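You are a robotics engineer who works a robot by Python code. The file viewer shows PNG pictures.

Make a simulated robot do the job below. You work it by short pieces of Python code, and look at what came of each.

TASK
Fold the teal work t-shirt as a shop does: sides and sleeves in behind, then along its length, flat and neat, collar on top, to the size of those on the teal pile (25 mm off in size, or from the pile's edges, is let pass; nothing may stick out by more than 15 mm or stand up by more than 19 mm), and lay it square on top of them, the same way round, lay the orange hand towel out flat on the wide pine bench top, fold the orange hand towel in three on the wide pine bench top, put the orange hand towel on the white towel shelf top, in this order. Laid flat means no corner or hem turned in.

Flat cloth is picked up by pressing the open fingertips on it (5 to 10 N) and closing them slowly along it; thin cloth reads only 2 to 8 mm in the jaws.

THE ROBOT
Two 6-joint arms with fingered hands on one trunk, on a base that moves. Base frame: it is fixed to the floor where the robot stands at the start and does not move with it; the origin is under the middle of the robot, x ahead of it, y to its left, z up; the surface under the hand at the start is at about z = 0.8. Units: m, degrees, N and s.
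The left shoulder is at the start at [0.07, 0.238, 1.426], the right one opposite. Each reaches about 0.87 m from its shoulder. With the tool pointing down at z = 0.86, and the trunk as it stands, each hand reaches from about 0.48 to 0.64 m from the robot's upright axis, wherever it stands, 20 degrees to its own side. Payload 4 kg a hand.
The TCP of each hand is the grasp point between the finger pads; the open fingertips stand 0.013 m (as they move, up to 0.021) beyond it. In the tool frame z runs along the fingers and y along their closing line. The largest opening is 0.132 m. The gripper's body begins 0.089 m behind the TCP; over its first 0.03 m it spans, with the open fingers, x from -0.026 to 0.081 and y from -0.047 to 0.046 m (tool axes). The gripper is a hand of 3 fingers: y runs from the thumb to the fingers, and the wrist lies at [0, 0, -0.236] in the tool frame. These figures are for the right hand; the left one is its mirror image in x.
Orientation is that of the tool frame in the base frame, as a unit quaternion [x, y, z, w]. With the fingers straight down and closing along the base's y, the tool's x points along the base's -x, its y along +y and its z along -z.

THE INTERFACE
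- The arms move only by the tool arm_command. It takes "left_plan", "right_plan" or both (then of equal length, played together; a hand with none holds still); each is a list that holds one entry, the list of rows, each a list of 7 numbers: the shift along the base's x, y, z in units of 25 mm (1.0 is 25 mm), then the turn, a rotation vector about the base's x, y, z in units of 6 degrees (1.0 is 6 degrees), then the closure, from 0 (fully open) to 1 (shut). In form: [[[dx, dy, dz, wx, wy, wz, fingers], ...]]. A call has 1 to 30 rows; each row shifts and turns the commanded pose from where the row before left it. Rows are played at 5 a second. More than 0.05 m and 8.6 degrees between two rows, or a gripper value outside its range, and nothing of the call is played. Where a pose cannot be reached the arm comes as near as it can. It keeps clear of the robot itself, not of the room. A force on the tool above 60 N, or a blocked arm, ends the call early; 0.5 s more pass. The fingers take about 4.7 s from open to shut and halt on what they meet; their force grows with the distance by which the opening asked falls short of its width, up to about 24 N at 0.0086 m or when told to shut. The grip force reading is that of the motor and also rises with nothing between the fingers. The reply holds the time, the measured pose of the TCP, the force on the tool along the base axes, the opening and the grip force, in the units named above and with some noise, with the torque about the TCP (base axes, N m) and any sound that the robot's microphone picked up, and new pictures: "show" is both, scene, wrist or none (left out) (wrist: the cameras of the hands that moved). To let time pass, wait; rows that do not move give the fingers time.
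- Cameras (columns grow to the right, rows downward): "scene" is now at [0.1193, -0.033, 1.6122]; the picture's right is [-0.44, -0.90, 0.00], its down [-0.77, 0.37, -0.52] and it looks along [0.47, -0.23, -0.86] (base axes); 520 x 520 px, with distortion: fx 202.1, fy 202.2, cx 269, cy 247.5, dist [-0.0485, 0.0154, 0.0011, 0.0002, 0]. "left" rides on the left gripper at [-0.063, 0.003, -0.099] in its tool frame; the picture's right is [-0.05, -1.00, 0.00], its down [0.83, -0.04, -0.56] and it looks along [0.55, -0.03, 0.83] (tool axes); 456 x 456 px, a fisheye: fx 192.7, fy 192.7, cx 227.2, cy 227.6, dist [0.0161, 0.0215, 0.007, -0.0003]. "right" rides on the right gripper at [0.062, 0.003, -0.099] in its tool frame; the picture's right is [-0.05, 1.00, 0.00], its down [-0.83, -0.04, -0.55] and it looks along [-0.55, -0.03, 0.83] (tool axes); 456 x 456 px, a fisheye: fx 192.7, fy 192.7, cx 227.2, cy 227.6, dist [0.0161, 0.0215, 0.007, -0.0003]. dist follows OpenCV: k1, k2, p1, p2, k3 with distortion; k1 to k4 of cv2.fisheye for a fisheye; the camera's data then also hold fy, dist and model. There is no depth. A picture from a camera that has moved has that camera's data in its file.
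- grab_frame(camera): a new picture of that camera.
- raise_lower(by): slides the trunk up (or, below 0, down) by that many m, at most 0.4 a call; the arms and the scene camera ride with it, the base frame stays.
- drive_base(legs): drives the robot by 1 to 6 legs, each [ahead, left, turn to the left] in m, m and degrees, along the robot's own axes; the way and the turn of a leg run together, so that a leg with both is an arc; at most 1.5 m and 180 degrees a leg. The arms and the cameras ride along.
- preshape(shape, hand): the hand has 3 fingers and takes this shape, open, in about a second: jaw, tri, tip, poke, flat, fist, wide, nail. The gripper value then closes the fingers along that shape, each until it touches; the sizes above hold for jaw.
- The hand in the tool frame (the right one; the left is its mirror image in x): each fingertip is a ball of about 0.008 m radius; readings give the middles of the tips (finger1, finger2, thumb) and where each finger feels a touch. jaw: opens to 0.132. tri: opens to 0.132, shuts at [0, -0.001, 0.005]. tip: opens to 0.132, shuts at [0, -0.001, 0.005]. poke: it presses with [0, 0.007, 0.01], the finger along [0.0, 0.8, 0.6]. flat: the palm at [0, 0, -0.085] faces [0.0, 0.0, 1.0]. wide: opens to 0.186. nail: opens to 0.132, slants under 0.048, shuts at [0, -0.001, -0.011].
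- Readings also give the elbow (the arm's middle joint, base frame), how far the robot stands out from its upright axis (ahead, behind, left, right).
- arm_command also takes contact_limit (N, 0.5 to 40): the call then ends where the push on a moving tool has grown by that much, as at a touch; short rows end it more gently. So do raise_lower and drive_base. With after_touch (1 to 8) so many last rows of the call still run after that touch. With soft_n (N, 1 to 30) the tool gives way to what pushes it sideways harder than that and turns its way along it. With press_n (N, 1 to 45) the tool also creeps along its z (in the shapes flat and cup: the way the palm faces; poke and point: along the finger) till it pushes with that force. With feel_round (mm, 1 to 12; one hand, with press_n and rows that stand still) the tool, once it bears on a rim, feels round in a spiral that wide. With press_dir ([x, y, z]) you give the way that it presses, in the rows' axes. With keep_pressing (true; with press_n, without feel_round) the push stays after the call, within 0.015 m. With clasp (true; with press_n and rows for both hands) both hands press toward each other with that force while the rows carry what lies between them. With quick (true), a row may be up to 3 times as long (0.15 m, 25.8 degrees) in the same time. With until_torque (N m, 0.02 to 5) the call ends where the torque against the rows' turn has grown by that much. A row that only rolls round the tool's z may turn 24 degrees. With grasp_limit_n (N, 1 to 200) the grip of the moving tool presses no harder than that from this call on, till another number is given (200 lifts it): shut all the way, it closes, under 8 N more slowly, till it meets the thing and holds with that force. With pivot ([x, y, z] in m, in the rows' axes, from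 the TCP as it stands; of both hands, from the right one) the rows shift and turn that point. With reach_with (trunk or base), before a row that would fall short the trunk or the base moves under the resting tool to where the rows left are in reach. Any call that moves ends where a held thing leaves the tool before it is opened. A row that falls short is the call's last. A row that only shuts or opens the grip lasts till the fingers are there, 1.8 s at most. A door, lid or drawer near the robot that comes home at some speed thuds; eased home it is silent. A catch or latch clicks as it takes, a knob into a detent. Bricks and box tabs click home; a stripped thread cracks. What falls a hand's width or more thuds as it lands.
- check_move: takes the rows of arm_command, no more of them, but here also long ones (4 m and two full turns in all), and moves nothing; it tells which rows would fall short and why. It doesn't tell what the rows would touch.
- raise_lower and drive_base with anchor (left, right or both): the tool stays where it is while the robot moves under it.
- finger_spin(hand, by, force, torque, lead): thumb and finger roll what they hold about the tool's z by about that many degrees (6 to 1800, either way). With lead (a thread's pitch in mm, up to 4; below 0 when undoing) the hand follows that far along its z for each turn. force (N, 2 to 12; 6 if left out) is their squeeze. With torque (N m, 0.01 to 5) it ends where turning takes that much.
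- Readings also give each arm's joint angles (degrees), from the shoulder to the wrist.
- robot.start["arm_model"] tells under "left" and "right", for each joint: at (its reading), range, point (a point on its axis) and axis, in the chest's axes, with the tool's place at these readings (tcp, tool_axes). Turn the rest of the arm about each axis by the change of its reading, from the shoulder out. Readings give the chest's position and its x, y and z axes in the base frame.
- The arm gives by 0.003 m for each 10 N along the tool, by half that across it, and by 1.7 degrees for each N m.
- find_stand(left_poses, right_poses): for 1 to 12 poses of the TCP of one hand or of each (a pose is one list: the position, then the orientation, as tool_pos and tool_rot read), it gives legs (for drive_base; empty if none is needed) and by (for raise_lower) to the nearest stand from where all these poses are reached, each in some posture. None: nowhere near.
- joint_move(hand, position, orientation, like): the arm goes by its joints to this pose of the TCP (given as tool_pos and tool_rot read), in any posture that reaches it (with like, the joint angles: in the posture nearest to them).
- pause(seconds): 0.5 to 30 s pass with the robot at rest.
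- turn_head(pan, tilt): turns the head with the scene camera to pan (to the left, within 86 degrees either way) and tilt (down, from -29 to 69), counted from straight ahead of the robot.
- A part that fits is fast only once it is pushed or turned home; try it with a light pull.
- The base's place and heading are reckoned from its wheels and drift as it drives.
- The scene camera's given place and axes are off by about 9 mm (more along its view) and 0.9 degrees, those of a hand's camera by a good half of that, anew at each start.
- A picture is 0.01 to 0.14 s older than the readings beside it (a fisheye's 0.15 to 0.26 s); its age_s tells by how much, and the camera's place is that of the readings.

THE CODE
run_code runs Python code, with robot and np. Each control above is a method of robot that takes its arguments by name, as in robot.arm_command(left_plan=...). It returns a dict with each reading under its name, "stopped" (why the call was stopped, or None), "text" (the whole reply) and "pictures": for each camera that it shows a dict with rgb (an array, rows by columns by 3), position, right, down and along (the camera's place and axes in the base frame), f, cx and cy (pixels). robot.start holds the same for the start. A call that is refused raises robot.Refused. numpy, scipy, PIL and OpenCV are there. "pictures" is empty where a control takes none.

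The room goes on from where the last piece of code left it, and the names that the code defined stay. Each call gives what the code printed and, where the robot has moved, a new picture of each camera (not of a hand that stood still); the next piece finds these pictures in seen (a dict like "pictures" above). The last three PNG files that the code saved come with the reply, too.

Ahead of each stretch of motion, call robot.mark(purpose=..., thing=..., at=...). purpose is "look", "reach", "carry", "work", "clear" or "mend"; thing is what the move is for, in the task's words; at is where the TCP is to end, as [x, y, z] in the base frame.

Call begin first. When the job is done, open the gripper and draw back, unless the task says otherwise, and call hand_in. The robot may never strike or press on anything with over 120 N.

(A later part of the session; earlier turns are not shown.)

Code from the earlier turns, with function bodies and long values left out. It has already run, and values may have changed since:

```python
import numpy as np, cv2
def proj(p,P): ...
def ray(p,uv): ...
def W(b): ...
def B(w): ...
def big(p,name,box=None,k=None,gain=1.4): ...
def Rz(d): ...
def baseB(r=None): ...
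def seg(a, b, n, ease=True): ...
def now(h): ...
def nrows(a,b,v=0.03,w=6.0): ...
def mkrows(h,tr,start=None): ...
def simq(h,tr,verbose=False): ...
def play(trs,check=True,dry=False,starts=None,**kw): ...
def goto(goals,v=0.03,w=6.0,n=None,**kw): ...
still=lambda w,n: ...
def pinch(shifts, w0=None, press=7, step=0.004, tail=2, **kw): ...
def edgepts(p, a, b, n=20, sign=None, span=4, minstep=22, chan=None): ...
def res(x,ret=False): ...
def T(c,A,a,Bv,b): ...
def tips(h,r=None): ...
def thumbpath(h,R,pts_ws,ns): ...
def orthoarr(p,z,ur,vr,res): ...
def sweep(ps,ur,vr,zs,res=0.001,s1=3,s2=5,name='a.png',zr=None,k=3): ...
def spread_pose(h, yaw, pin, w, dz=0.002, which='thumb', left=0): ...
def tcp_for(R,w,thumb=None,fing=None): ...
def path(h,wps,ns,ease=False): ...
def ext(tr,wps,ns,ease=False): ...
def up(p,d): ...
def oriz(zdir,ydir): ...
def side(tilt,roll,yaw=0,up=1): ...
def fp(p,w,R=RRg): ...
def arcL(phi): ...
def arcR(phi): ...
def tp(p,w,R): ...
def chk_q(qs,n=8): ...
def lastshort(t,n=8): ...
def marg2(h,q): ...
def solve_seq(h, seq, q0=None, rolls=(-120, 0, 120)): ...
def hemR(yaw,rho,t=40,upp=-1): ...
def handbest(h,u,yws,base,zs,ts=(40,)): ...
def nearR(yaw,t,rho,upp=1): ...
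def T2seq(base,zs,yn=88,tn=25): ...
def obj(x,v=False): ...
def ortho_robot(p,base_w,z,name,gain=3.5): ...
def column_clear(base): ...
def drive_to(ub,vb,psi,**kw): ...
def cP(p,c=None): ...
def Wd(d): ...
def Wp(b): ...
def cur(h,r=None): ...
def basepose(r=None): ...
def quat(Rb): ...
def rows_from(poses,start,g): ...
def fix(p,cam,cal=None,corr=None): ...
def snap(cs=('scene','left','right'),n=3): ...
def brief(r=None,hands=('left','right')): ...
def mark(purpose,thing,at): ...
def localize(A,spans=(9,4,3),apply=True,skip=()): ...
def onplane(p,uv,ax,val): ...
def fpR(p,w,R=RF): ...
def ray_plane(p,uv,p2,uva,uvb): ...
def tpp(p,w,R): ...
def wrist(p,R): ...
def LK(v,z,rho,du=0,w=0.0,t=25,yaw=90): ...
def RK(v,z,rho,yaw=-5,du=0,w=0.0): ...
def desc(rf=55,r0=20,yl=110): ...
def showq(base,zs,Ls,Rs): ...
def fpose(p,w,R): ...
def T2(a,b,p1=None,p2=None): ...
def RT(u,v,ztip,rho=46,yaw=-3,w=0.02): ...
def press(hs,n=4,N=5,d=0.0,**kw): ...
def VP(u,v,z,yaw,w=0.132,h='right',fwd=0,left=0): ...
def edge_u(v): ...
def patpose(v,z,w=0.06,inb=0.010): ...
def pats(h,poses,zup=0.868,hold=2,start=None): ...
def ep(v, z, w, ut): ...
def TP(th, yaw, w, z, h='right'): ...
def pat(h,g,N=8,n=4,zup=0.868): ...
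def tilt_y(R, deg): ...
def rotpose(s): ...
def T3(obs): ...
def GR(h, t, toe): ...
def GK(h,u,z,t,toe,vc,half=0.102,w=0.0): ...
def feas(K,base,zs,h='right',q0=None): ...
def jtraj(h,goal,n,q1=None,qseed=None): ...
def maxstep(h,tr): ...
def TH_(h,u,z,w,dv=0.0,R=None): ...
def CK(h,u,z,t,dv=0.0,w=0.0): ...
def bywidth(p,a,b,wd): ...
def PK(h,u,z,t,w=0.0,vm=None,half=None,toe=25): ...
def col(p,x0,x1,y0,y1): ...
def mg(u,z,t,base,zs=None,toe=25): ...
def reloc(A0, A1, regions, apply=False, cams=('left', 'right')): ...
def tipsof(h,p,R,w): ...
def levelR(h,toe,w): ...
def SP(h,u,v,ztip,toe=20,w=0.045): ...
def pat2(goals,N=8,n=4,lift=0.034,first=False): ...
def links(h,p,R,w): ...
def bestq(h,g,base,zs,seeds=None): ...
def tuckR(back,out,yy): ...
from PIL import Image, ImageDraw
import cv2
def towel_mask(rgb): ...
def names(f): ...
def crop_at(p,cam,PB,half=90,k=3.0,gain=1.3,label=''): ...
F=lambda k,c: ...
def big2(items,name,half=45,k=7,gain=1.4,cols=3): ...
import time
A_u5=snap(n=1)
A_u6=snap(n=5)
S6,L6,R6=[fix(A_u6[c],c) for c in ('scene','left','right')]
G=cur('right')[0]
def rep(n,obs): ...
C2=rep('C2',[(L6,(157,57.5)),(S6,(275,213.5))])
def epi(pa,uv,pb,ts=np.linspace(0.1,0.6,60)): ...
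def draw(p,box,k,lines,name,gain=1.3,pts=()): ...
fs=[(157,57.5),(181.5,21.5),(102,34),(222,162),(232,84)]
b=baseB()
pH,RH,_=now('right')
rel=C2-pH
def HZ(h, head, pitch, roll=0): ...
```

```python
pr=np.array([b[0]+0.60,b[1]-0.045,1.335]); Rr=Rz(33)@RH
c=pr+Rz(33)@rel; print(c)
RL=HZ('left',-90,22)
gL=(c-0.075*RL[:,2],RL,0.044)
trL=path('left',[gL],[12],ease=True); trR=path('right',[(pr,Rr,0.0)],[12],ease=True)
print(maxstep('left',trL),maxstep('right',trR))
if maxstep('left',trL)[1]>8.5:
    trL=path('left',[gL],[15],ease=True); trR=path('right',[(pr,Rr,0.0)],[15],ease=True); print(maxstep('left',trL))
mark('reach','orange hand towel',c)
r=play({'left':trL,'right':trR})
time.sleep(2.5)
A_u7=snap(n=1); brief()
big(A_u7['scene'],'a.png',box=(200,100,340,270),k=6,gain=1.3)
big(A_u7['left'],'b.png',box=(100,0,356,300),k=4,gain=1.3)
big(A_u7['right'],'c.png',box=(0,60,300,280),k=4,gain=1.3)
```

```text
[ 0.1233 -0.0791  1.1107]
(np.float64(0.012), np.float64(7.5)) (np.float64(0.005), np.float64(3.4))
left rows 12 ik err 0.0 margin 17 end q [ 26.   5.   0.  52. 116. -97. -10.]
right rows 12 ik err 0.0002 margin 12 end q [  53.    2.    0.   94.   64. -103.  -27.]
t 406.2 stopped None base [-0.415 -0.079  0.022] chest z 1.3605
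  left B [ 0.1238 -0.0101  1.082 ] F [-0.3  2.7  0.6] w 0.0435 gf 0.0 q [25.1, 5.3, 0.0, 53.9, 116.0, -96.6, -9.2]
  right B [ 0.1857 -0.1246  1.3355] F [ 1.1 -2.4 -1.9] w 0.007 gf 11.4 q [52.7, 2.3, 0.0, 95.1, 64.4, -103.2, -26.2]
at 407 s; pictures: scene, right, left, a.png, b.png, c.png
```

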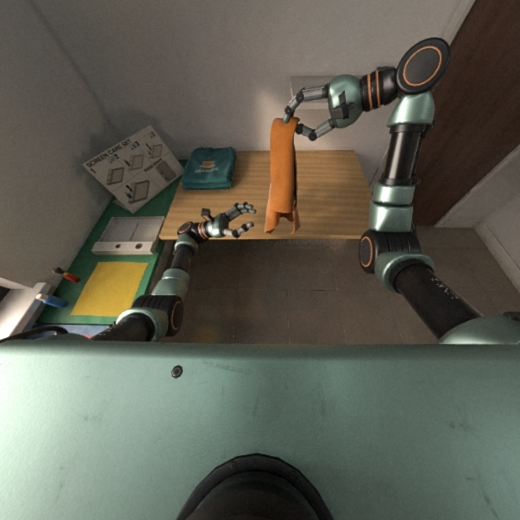

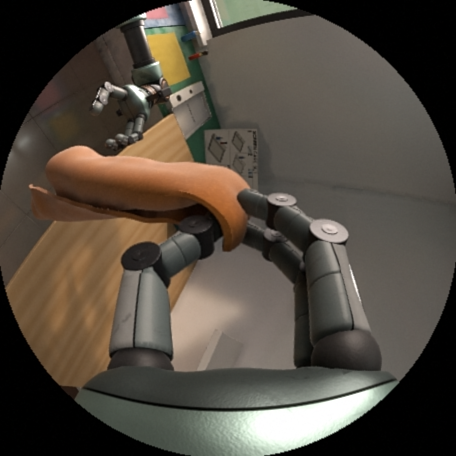

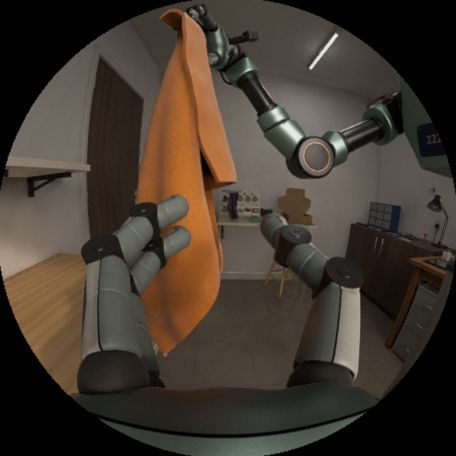

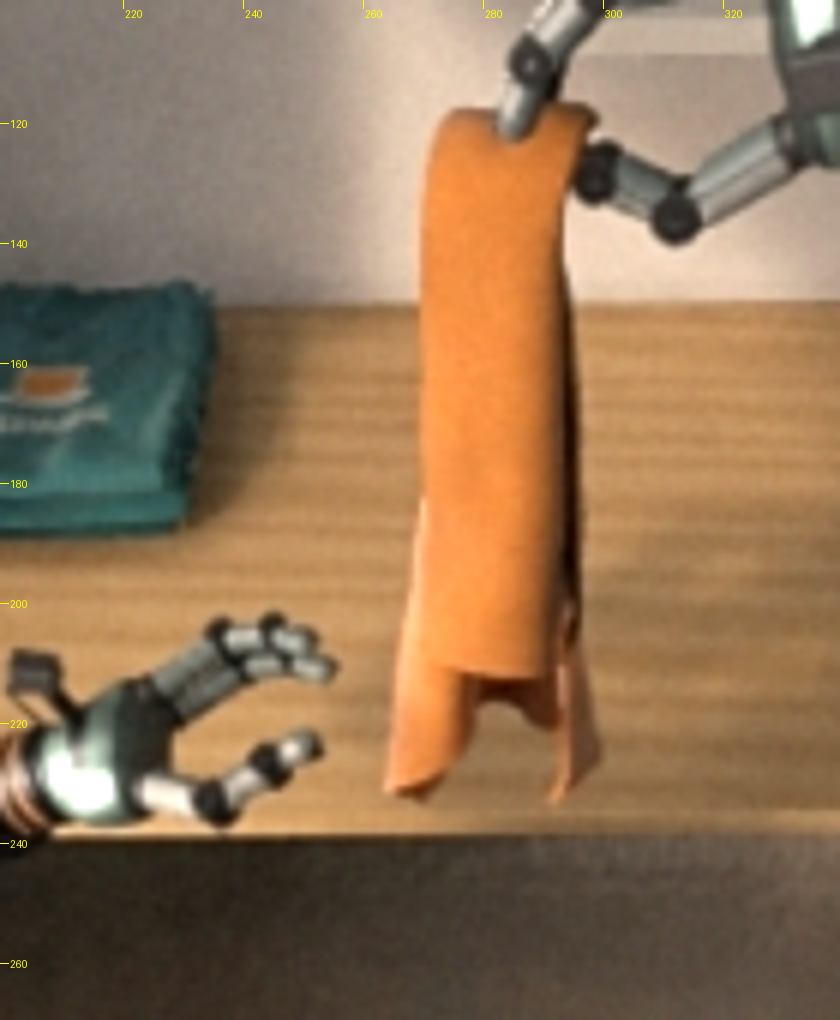

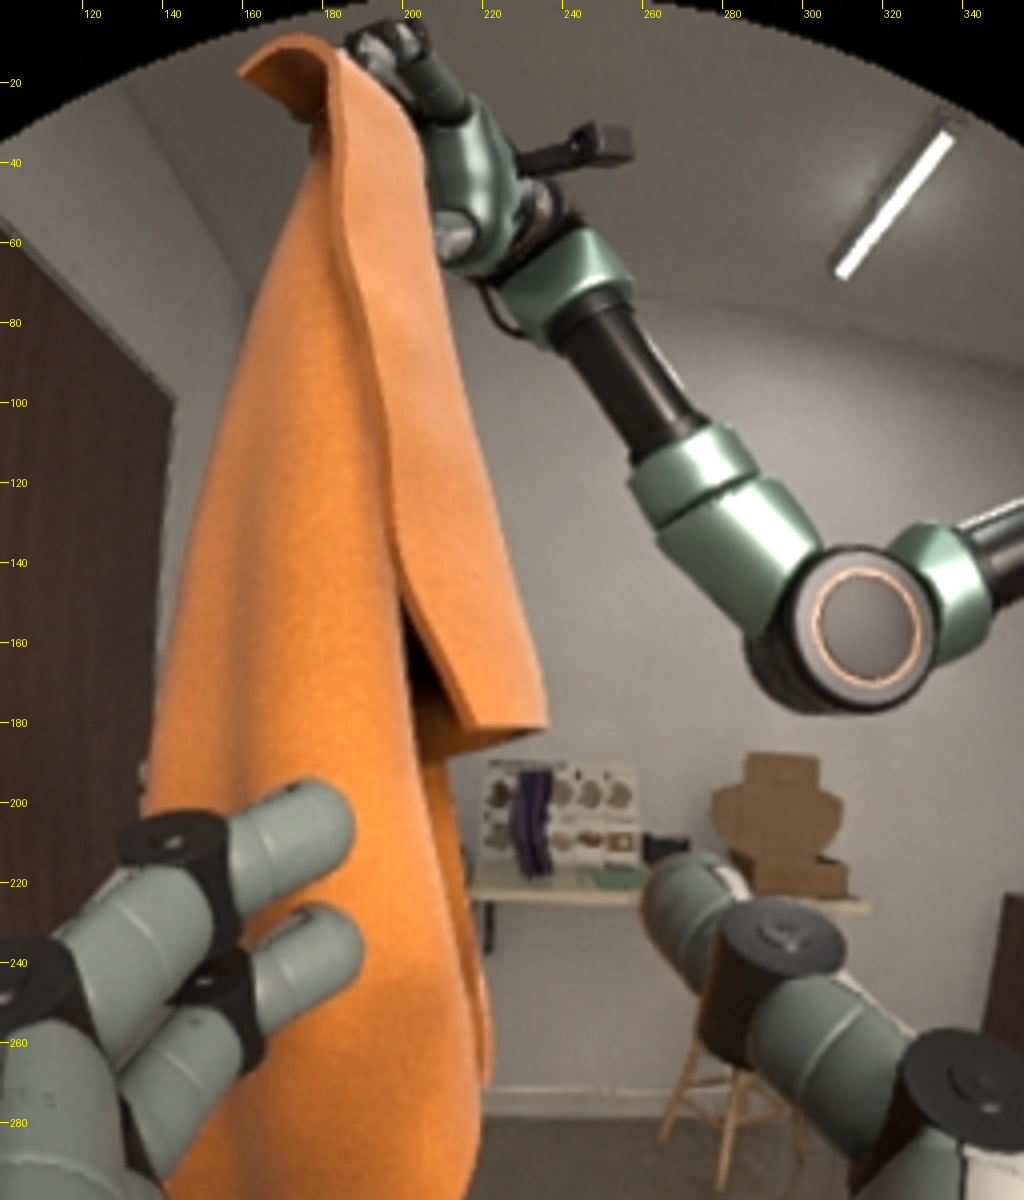

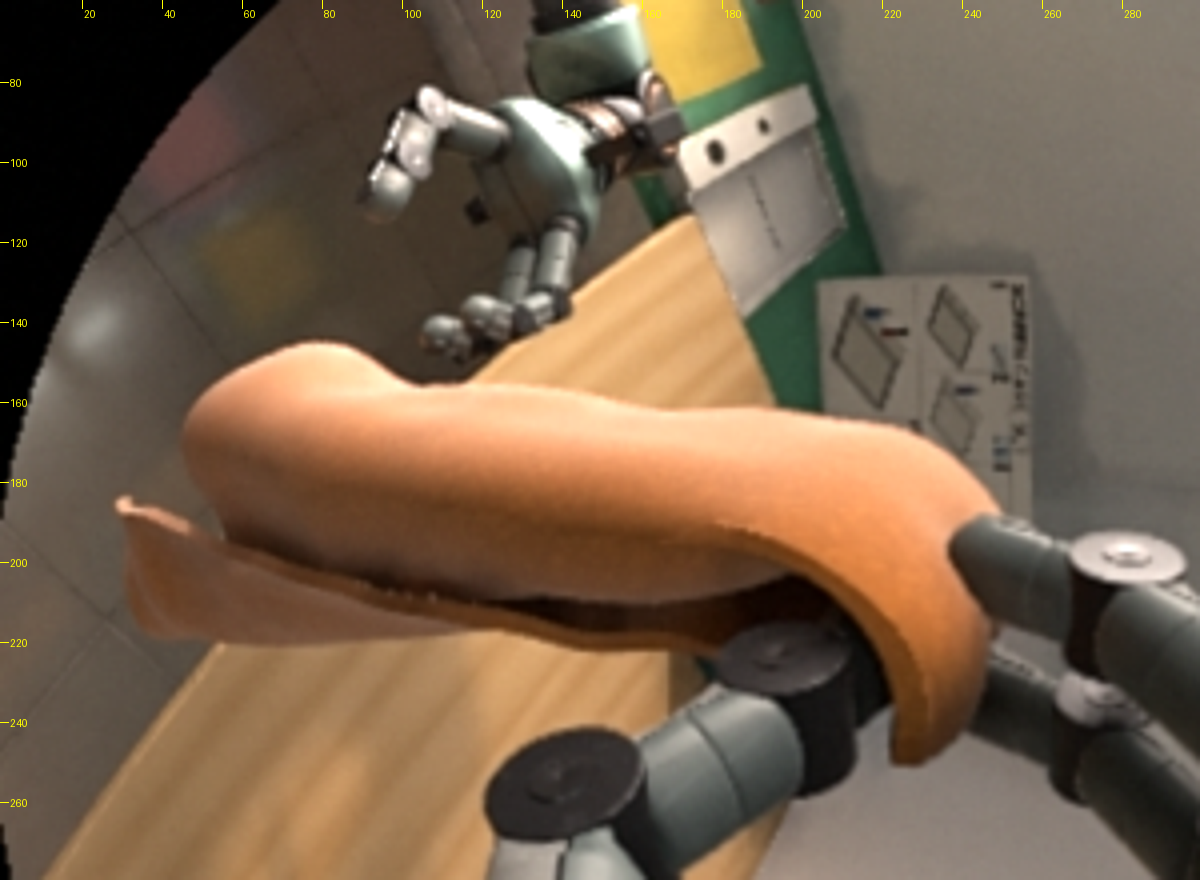

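```python
A_u7=snap(n=5)
S7,L7,R7=[fix(A_u7[c],c) for c in ('scene','left','right')]
big(A_u7['scene'],'a.png',box=(240,185,305,240),k=16,gain=1.3)
big(A_u7['left'],'b.png',box=(180,130,260,210),k=12,gain=1.3)
G=cur('right')[0]
C2=rep('C2',[(L7,(218,181)),(S7,(270.5,208.5))])
rep('hem',[(L7,(236.5,181)),(S7,(284,212.5))])
print(np.round(B(L7['position']),3))
for T_ in tips('left'): print(np.round(T_,3),np.round(proj(S7,W(T_)),1),np.round(proj(L7,W(T_)),1),np.round(proj(R7,W(T_)),1))
print(np.round(proj(R7,W(C2)),1))
for uv in [(160,17),(181,15),(184,60),(197,130),(203,180),(136,180),(167,355)]:
    print(uv,[np.round(B(onplane(L7,uv,1,v_)),3).ravel().tolist() if False else None for v_ in ()], np.round(B(np.array(ray(L7,uv)).ravel()),3))
```

```text
C2 [ 0.1314 -0.0735  1.1107] [1.2 1.2] dist 0.237
hem [ 0.1124 -0.1132  1.1131] [1.6 1.6] dist 0.234
[0.125 0.103 1.104]
[ 0.154 -0.01   1.095] [250.3 207.3] [175.2 201.6] [118.7 136.9]
[ 0.154 -0.019  1.073] [253.7 212. ] [178.3 234.4] [108.7 142.2]
[ 0.092 -0.013  1.083] [250.7 224.9] [274.4 223.1] [ 94.8 107.7]
[ 85.9 146.4]
(160, 17) [] [ 0.284 -0.635  0.718]
(181, 15) [] [ 0.202 -0.649  0.733]
(184, 60) [] [ 0.2   -0.783  0.589]
(197, 130) [] [ 0.144 -0.947  0.288]
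(203, 180) [] [ 0.109 -0.993  0.038]
(136, 180) [] [ 0.435 -0.899  0.037]
(167, 355) [] [ 0.245 -0.618 -0.747]
at 407 s; pictures: a.png, b.png
```

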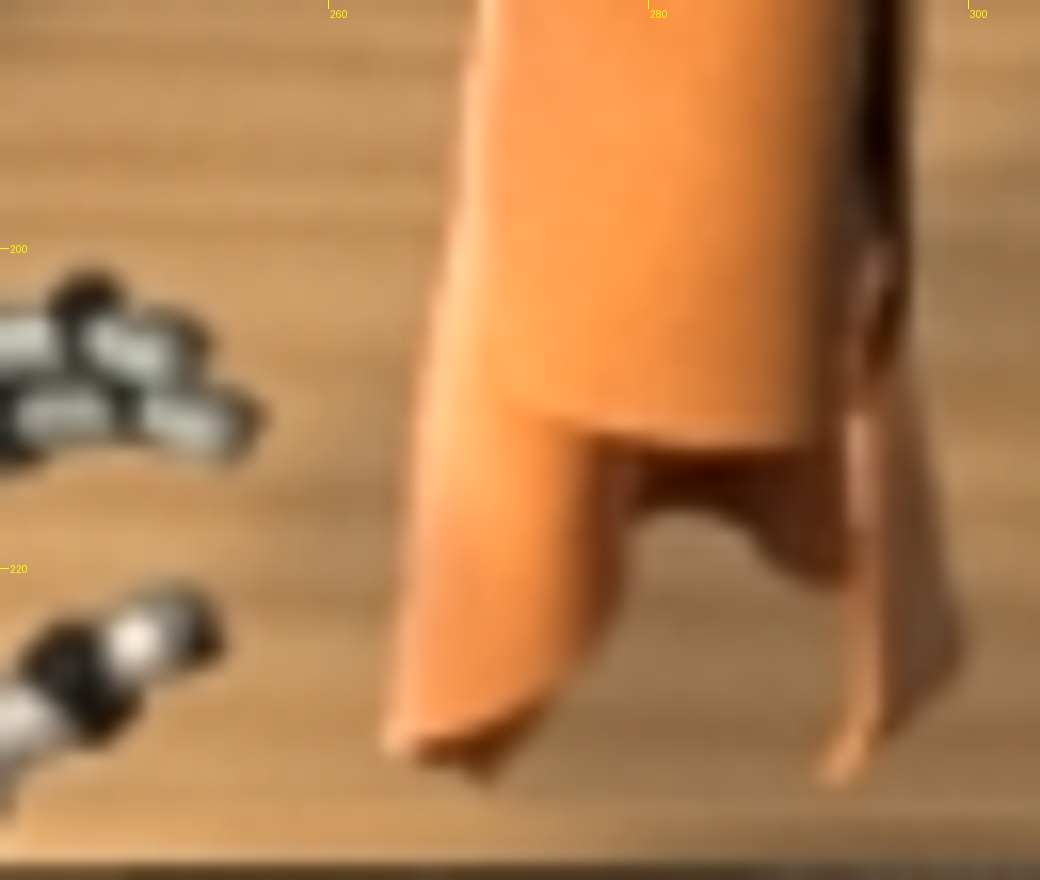

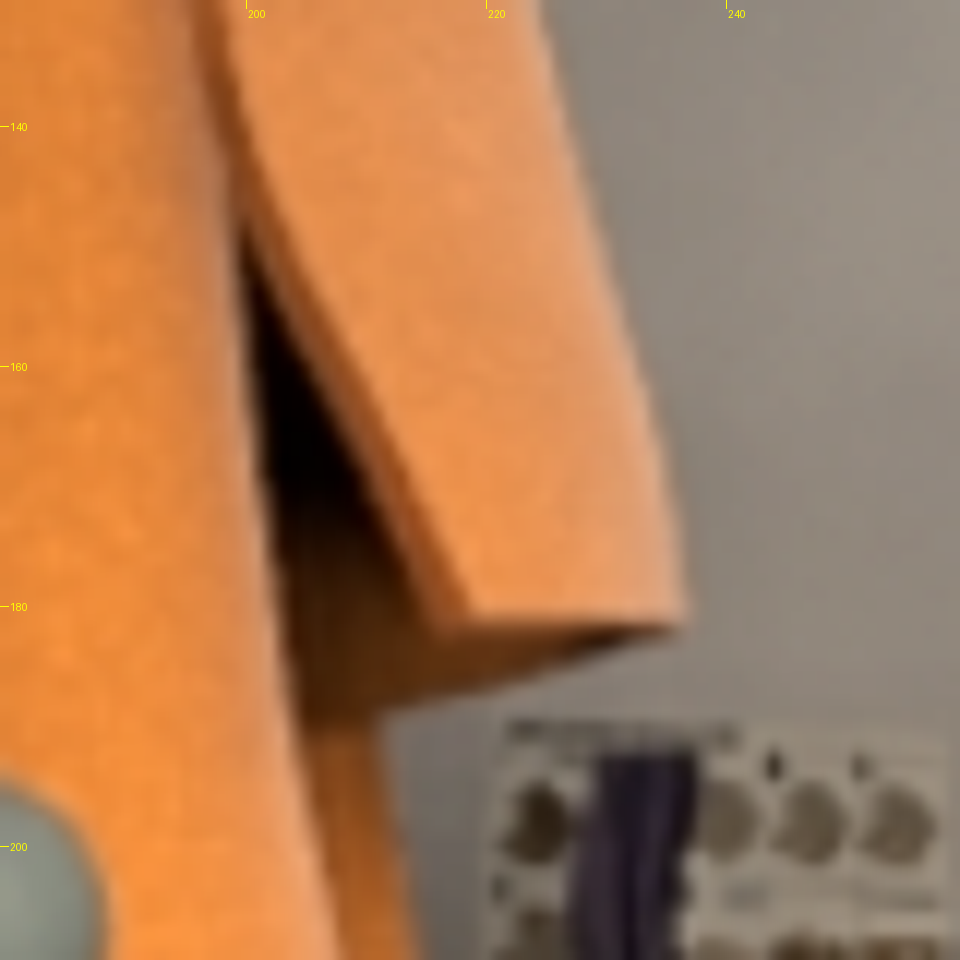

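```python
for rl in (18,-18): print(rl,np.round(HZ('left',-84,24,rl)[:,1],2))
rl=18 if HZ('left',-84,24,18)[2,1]<0 else -18
RL2=HZ('left',-84,24,rl)
def byfing(F,R,w): return (np.array(F)-R@np.array([0,w/2+0.008,0.005]),R,w)
F0=np.array([0.146,-0.054,1.094]); F1=np.array([0.139,-0.095,1.117])
g0=byfing(F0,RL2,0.026); g1=byfing(F1,RL2,0.024)
print(np.round(tipsof('left',*g0),3),np.round(tipsof('left',*g1),3),bestq('left',g1,b,1.36))
r=play({'left':path('left',[g0],[5],ease=True)})
A_u8=snap(n=3); brief()
S8,L8,R8=[fix(A_u8[c],c) for c in ('scene','left','right')]
pts=[proj(L8,W(C2))]+[proj(L8,W(t_)) for t_ in tipsof('left',*g1)]
draw(L8,(150,100,310,260),6,[],'b.png',pts=pts)
big(A_u8['scene'],'a.png',box=(240,185,305,240),k=14,gain=1.3)
```

```text
18 [0.93 0.22 0.28]
-18 [ 0.96 -0.03 -0.28]
[[ 0.149 -0.049  1.105]
 [ 0.143 -0.059  1.084]
 [ 0.105 -0.052  1.106]] [[ 0.142 -0.09   1.128]
 [ 0.136 -0.1    1.107]
 [ 0.1   -0.093  1.128]] (15, [18.0, -4.0, 0.0, 69.0, 110.0, -84.0, 13.0])
left rows 5 ik err 0.0001 margin 19 end q [ 20.   1.   0.  62. 115. -88.   9.]
t 408.2 stopped None base [-0.415 -0.079  0.022] chest z 1.3605
  left B [ 0.1243 -0.049   1.0985] F [-0.8  2.6  0.5] w 0.0282 gf 0.0 q [19.7, 0.7, 0.0, 63.9, 115.1, -87.6, 9.6]
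  right B [ 0.1849 -0.1244  1.3349] F [ 0.9 -2.7 -1.6] w 0.007 gf 12.1 q [52.5, 2.2, 0.0, 95.3, 64.3, -103.1, -26.1]
at 409 s; pictures: scene, left, b.png, a.png
```

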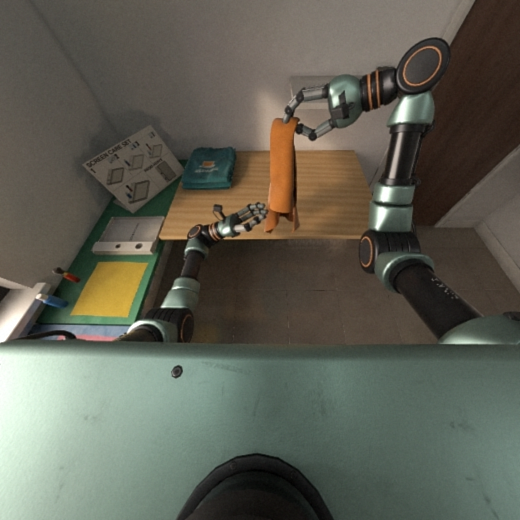

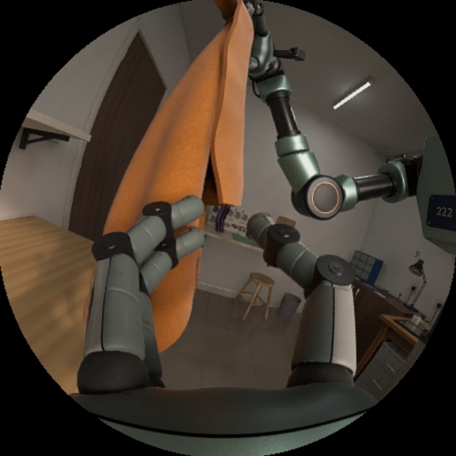

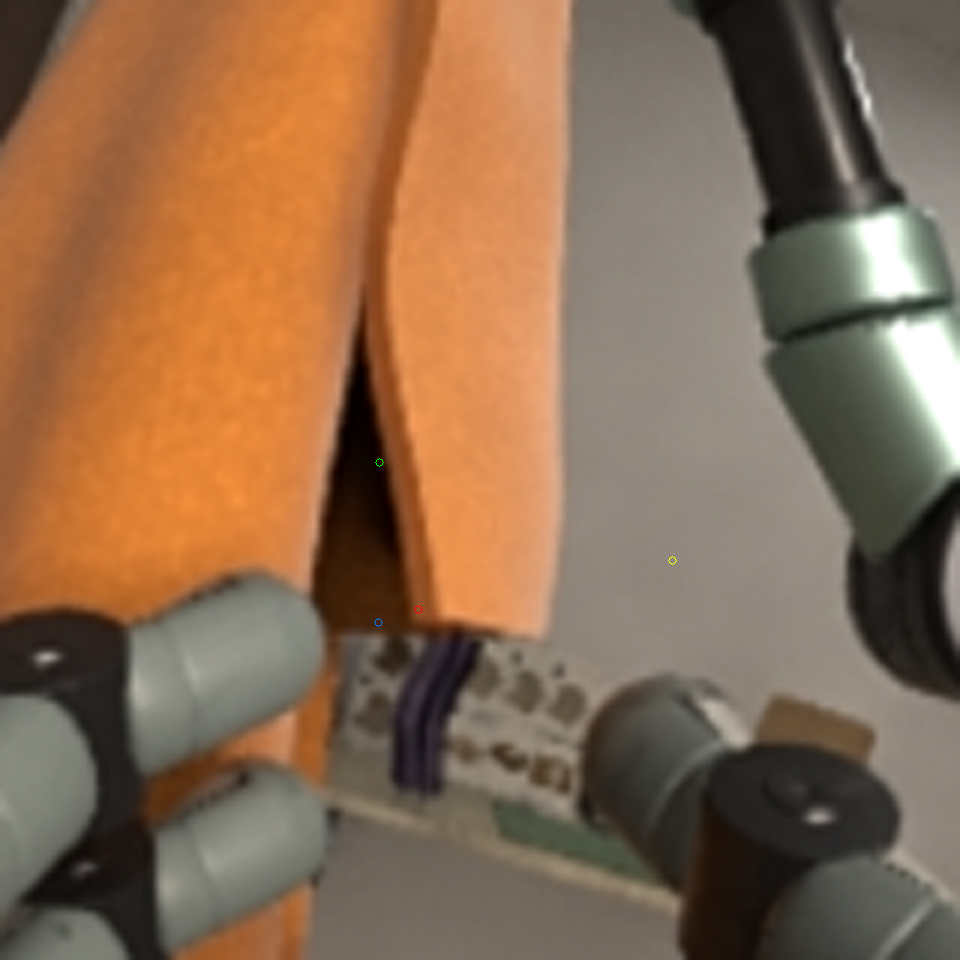

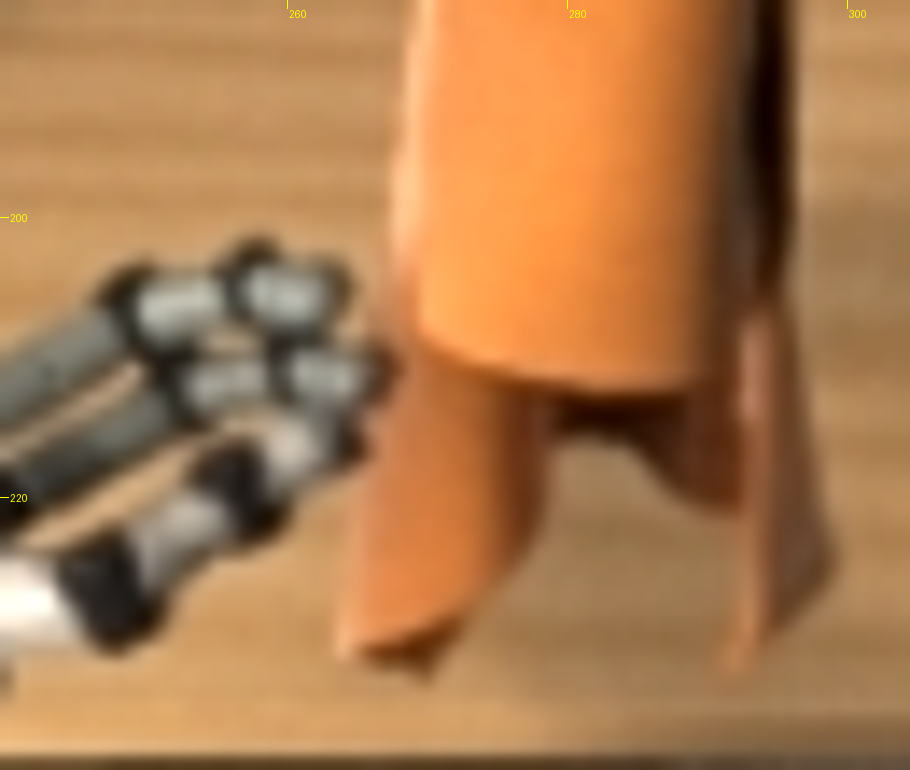

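```python
F1=np.array([0.1375,-0.093,1.116])
gm=byfing([0.143,-0.076,1.104],RL2,0.026); g1=byfing(F1,RL2,0.024)
r=play({'left':path('left',[gm,g1],[2,3])})
A_u9=snap(n=2); brief()
big(A_u9['left'],'b.png',box=(150,120,310,280),k=6,gain=1.3)
big(A_u9['scene'],'a.png',box=(240,185,305,240),k=14,gain=1.3)
```

```text
left rows 5 ik err 0.0001 margin 19 end q [ 18.  -4.   0.  69. 111. -84.  13.]
t 410.0 stopped None base [-0.415 -0.079  0.022] chest z 1.3605
  left B [ 0.1178 -0.0881  1.1196] F [-0.5  2.6  0.4] w 0.025 gf 0.0 q [17.7, -4.2, 0.0, 70.4, 110.4, -84.2, 13.1]
  right B [ 0.185  -0.1247  1.3348] F [ 0.8 -2.6 -1.7] w 0.007 gf 11.4 q [52.5, 2.2, 0.0, 95.2, 64.3, -103.1, -26.1]
at 412 s; pictures: scene, left, b.png, a.png
```

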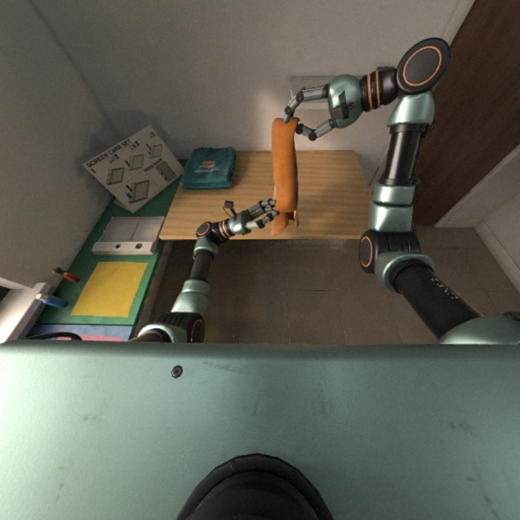

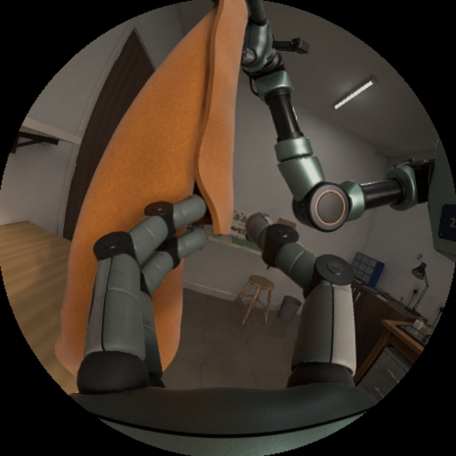

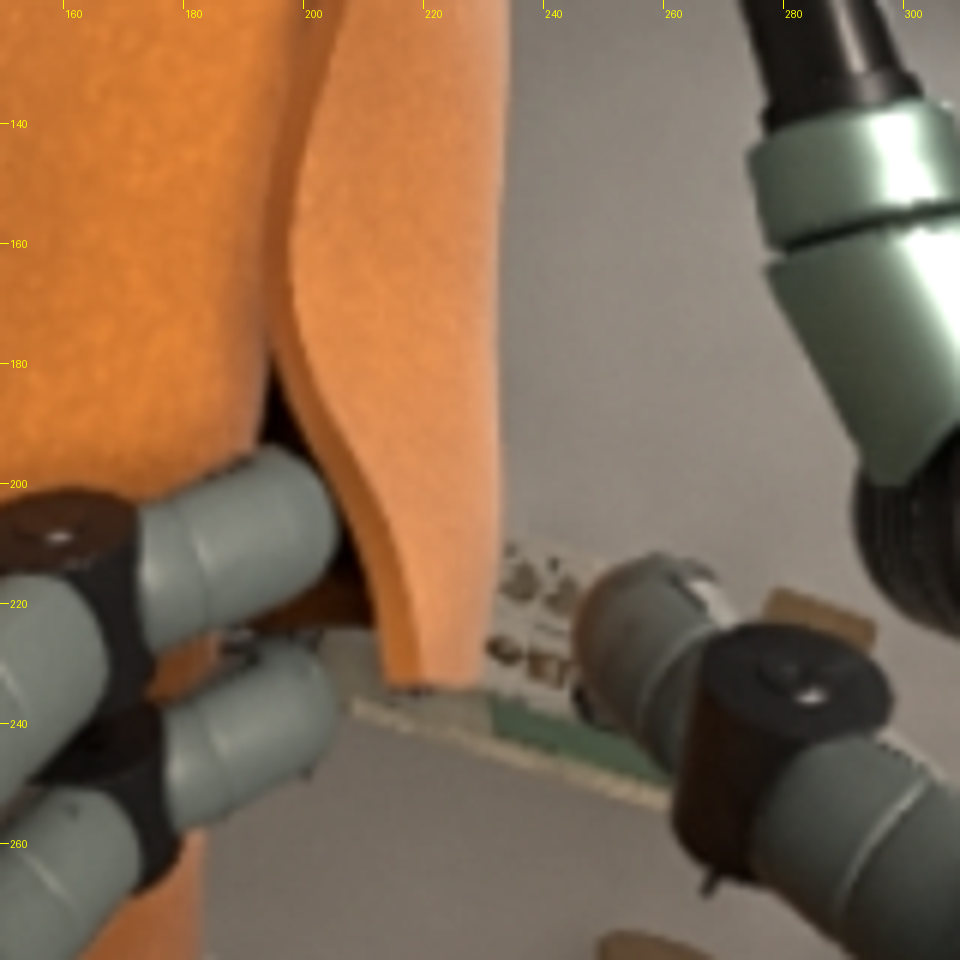

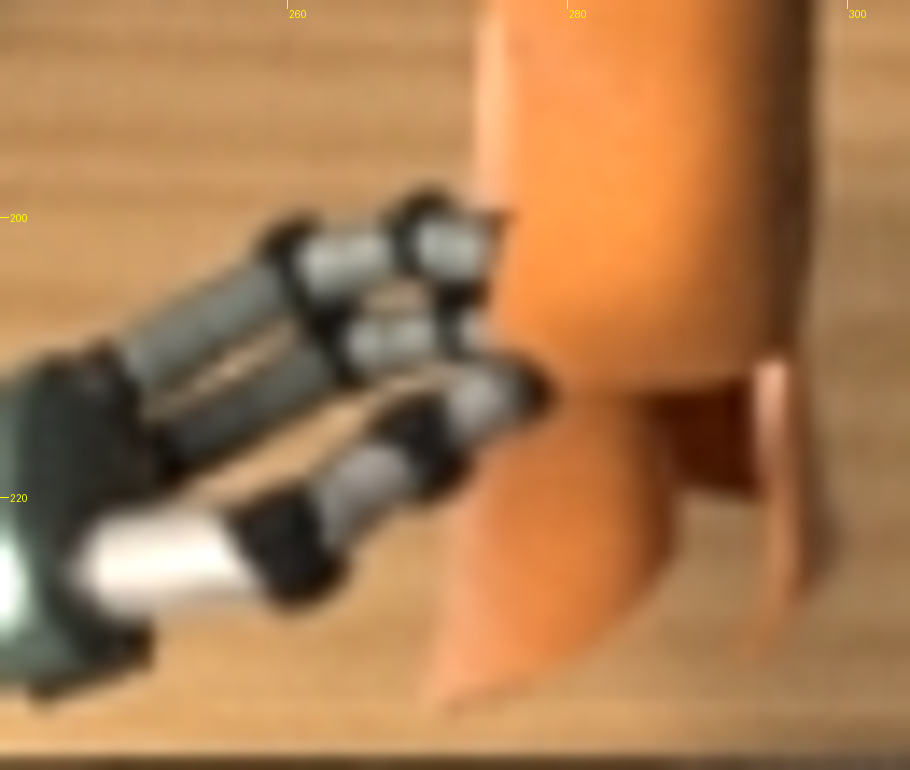

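```python
RL3=HZ('left',-62,20,rl)
sh=np.array([0,0.022,0])
F2=F1+np.array([-0.004,-0.007,0.005])+sh
g2=byfing(F2,RL3,0.022); print(np.round(tipsof('left',*g2),3),bestq('left',g2,b,1.36))
pr2=pr+sh
r=play({'left':path('left',[g2],[7],ease=True),'right':path('right',[(pr2,Rr,0.0)],[7],ease=True)})
time.sleep(1.5)
A_u10=snap(n=2); brief()
big(A_u10['left'],'b.png',box=(150,120,310,280),k=6,gain=1.3)
big(A_u10['scene'],'a.png',box=(235,185,300,240),k=14,gain=1.3)
S_=fix(A_u10['scene'],'scene')
for T_ in tips('left'): print(np.round(T_,3),np.round(proj(S_,W(T_)),1))
```

```text
[[ 0.135 -0.073  1.132]
 [ 0.132 -0.084  1.11 ]
 [ 0.099 -0.091  1.132]] (3, [2.0, -8.0, 0.0, 94.0, 102.0, -62.0, 14.0])
left rows 7 ik err 0.0 margin 15 end q [  2.  -8.   0.  94. 102. -62.  13.]
right rows 7 ik err 0.0001 margin 12 end q [  53.   -2.    0.   94.   60. -103.  -27.]
t 413.4 stopped None base [-0.415 -0.079  0.022] chest z 1.3605
  left B [ 0.115  -0.0798  1.1248] F [-1.7  2.3  0. ] w 0.0234 gf 0.1 q [1.6, -7.6, 0.0, 93.8, 102.5, -62.6, 13.2]
  right B [ 0.1853 -0.1018  1.3347] F [ 1.1 -2.8 -1.9] w 0.007 gf 12.2 q [52.5, -1.8, 0.0, 95.1, 60.2, -103.4, -26.4]
[ 0.135 -0.072  1.132] [269.9 202.8]
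[ 0.133 -0.083  1.11 ] [273.5 208.6]
[ 0.099 -0.09   1.132] [276.2 212.2]
at 414 s; pictures: scene, right, left, b.png, a.png
```

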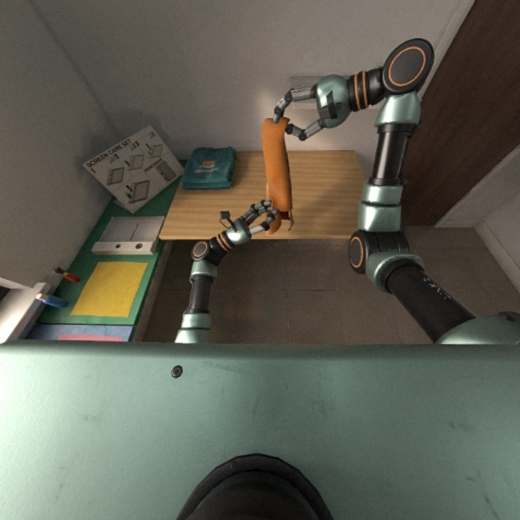

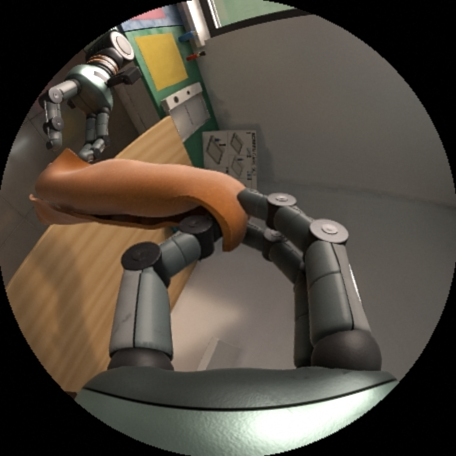

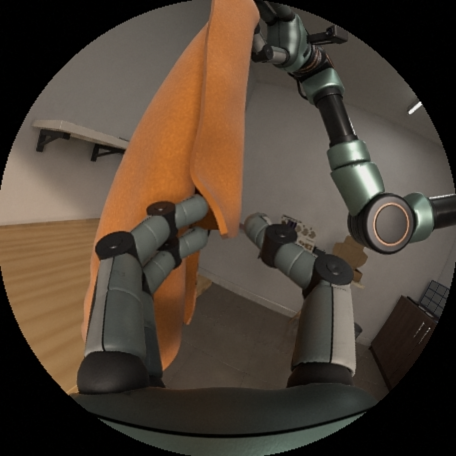

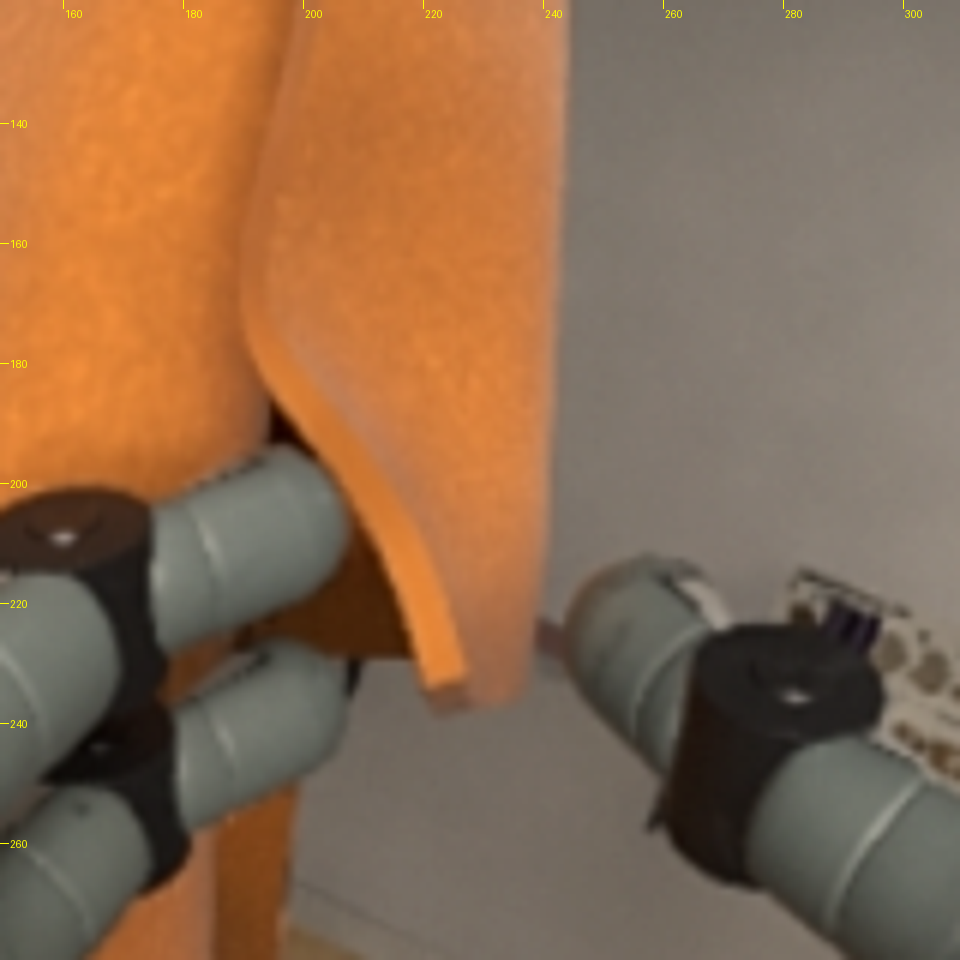

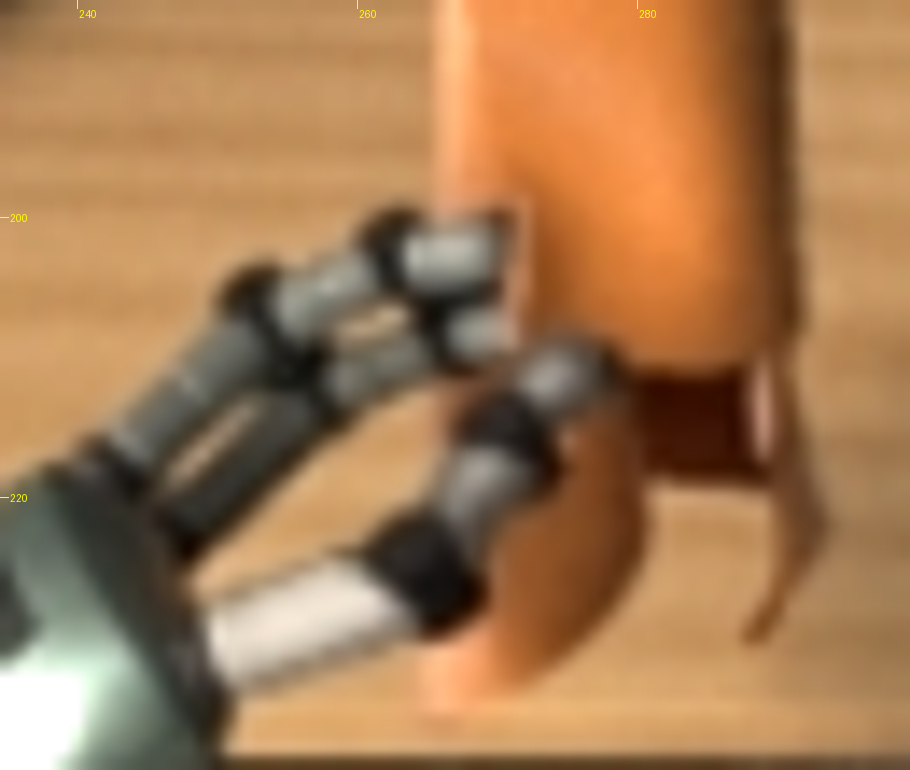

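```python
A_u10=snap(n=4)
S_,L_,R_=[fix(A_u10[c],c) for c in ('scene','left','right')]
big(A_u10['right'],'a.png',box=(25,115,125,215),k=10,gain=1.4)
for T_ in tips('left'): print(np.round(T_,3),np.round(proj(R_,W(T_)),1),np.round(proj(L_,W(T_)),1))
```

```text
[ 0.135 -0.072  1.132] [ 81.9 155.8] [192.3 202.6]
[ 0.133 -0.083  1.11 ] [ 69.6 161.7] [193.3 236. ]
[ 0.099 -0.09   1.132] [ 53.2 140.8] [255.9 223.4]
at 414 s; pictures: a.png
```

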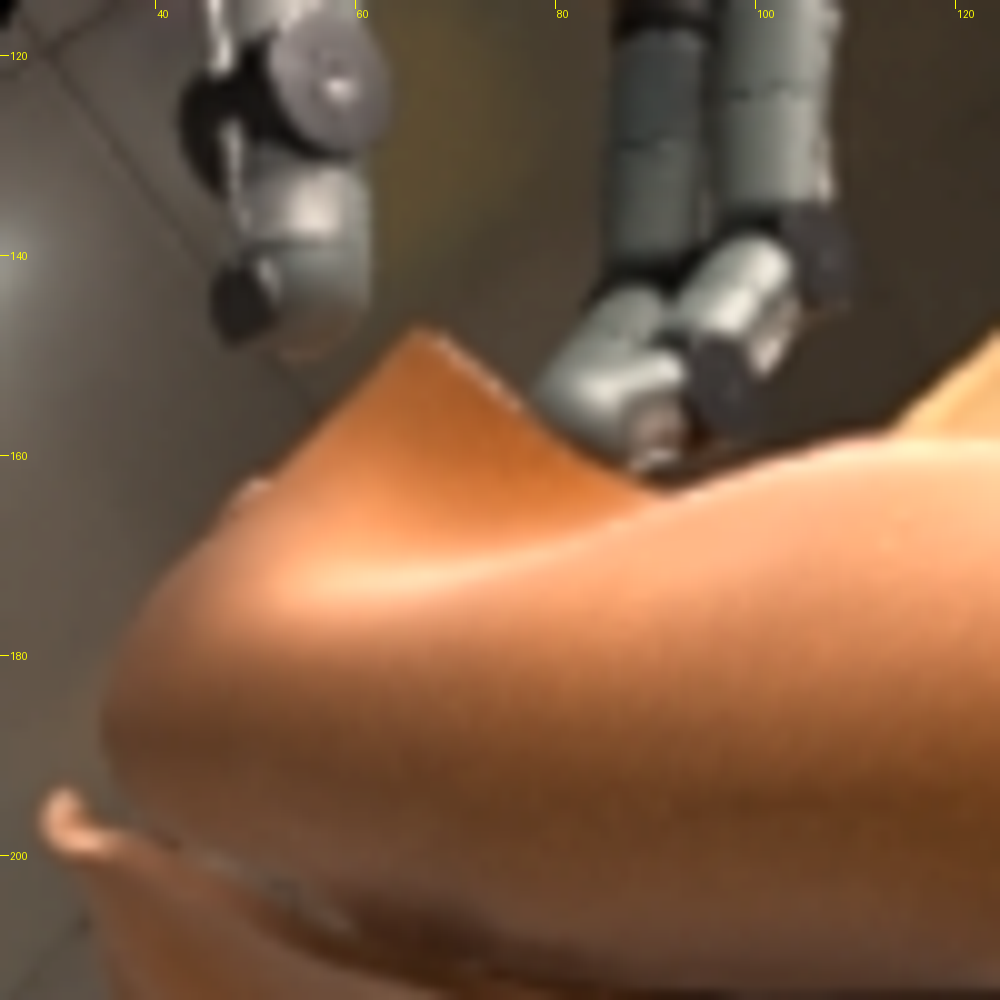

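```python
pL,RLc=cur('left')
for n_,ob in (('corner',[(L_,(224,235.5)),(R_,(64.8,146))]),('corner S',[(L_,(224,235.5)),(S_,(271,209.5))]),('short hem',[(L_,(210,203)),(R_,(78,156))]),('short hem S',[(L_,(210,203)),(S_,(271.5,203.5))]),('hem up',[(L_,(193,176)),(R_,(89,162.5))]),('long hem',[(L_,(237,236.5)),(R_,(50,162))])):
    X,e=T3(ob); print(n_,X,e,np.round(RLc.T@(X-pL)*1000,1))
```

```text
corner [ 0.1124 -0.0783  1.1194] [0.2 0.2] [ 4.5 -0.2 -4.2]
corner S [ 0.1137 -0.0754  1.1222] [3.1 3.1] [ 0.6  1.  -5.1]
short hem [ 0.1297 -0.0785  1.1349] [2.3 2.3] [-11.3  10.6   8.9]
short hem S [ 0.1276 -0.0771  1.1354] [1.1 1.1] [-12.1   9.1   7. ]
hem up [ 0.1444 -0.0763  1.1472] [1.2 1.2] [-25.   20.9  17.8]
long hem [ 0.1134 -0.1052  1.1158] [2.8 2.8] [19.2 -7.8 17.3]
at 414 s; pictures: none, as the robot has not moved
```

```python
off=np.array([-0.001,-0.0055,-0.011])
ga=byfing(np.array([0.138,-0.068,1.106])+off,RL3,0.030)
gb=byfing(np.array([0.138,-0.068,1.136])+off,RL3,0.030)
r=play({'left':path('left',[ga,ga,gb],[4,3,5],ease=True)})
time.sleep(1.0)
A_u11=snap(n=2); brief()
S_,L_,R_=[fix(A_u11[c],c) for c in ('scene','left','right')]
big(A_u11['left'],'b.png',box=(150,130,310,290),k=6,gain=1.3)
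big(A_u11['scene'],'a.png',box=(235,185,300,240),k=14,gain=1.3)
big(A_u11['right'],'c.png',box=(25,115,125,215),k=8,gain=1.4)
for T_ in tips('left'): print(np.round(T_,3),np.round(proj(S_,W(T_)),1),np.round(proj(R_,W(T_)),1))
```

```text
left rows 12 ik err 0.0001 margin 16 end q [  2.  -7.   0.  95. 102. -62.  15.]
t 416.9 stopped None base [-0.415 -0.079  0.022] chest z 1.3605
  left B [ 0.1142 -0.0776  1.13  ] F [-1.7  2.2  0. ] w 0.0301 gf 0.0 q [1.4, -7.4, 0.0, 95.3, 101.9, -62.2, 15.1]
  right B [ 0.1854 -0.102   1.3346] F [ 1.1 -2.4 -1.8] w 0.007 gf 11.6 q [52.5, -1.8, 0.0, 95.1, 60.3, -103.4, -26.4]
[ 0.138 -0.069  1.136] [268.7 201.3] [ 85.9 155.3]
[ 0.134 -0.079  1.114] [272.1 207.3] [ 73.3 160.1]
[ 0.095 -0.088  1.138] [275.6 211.6] [ 53.7 136.2]
at 417 s; pictures: scene, left, b.png, a.png, c.png
```

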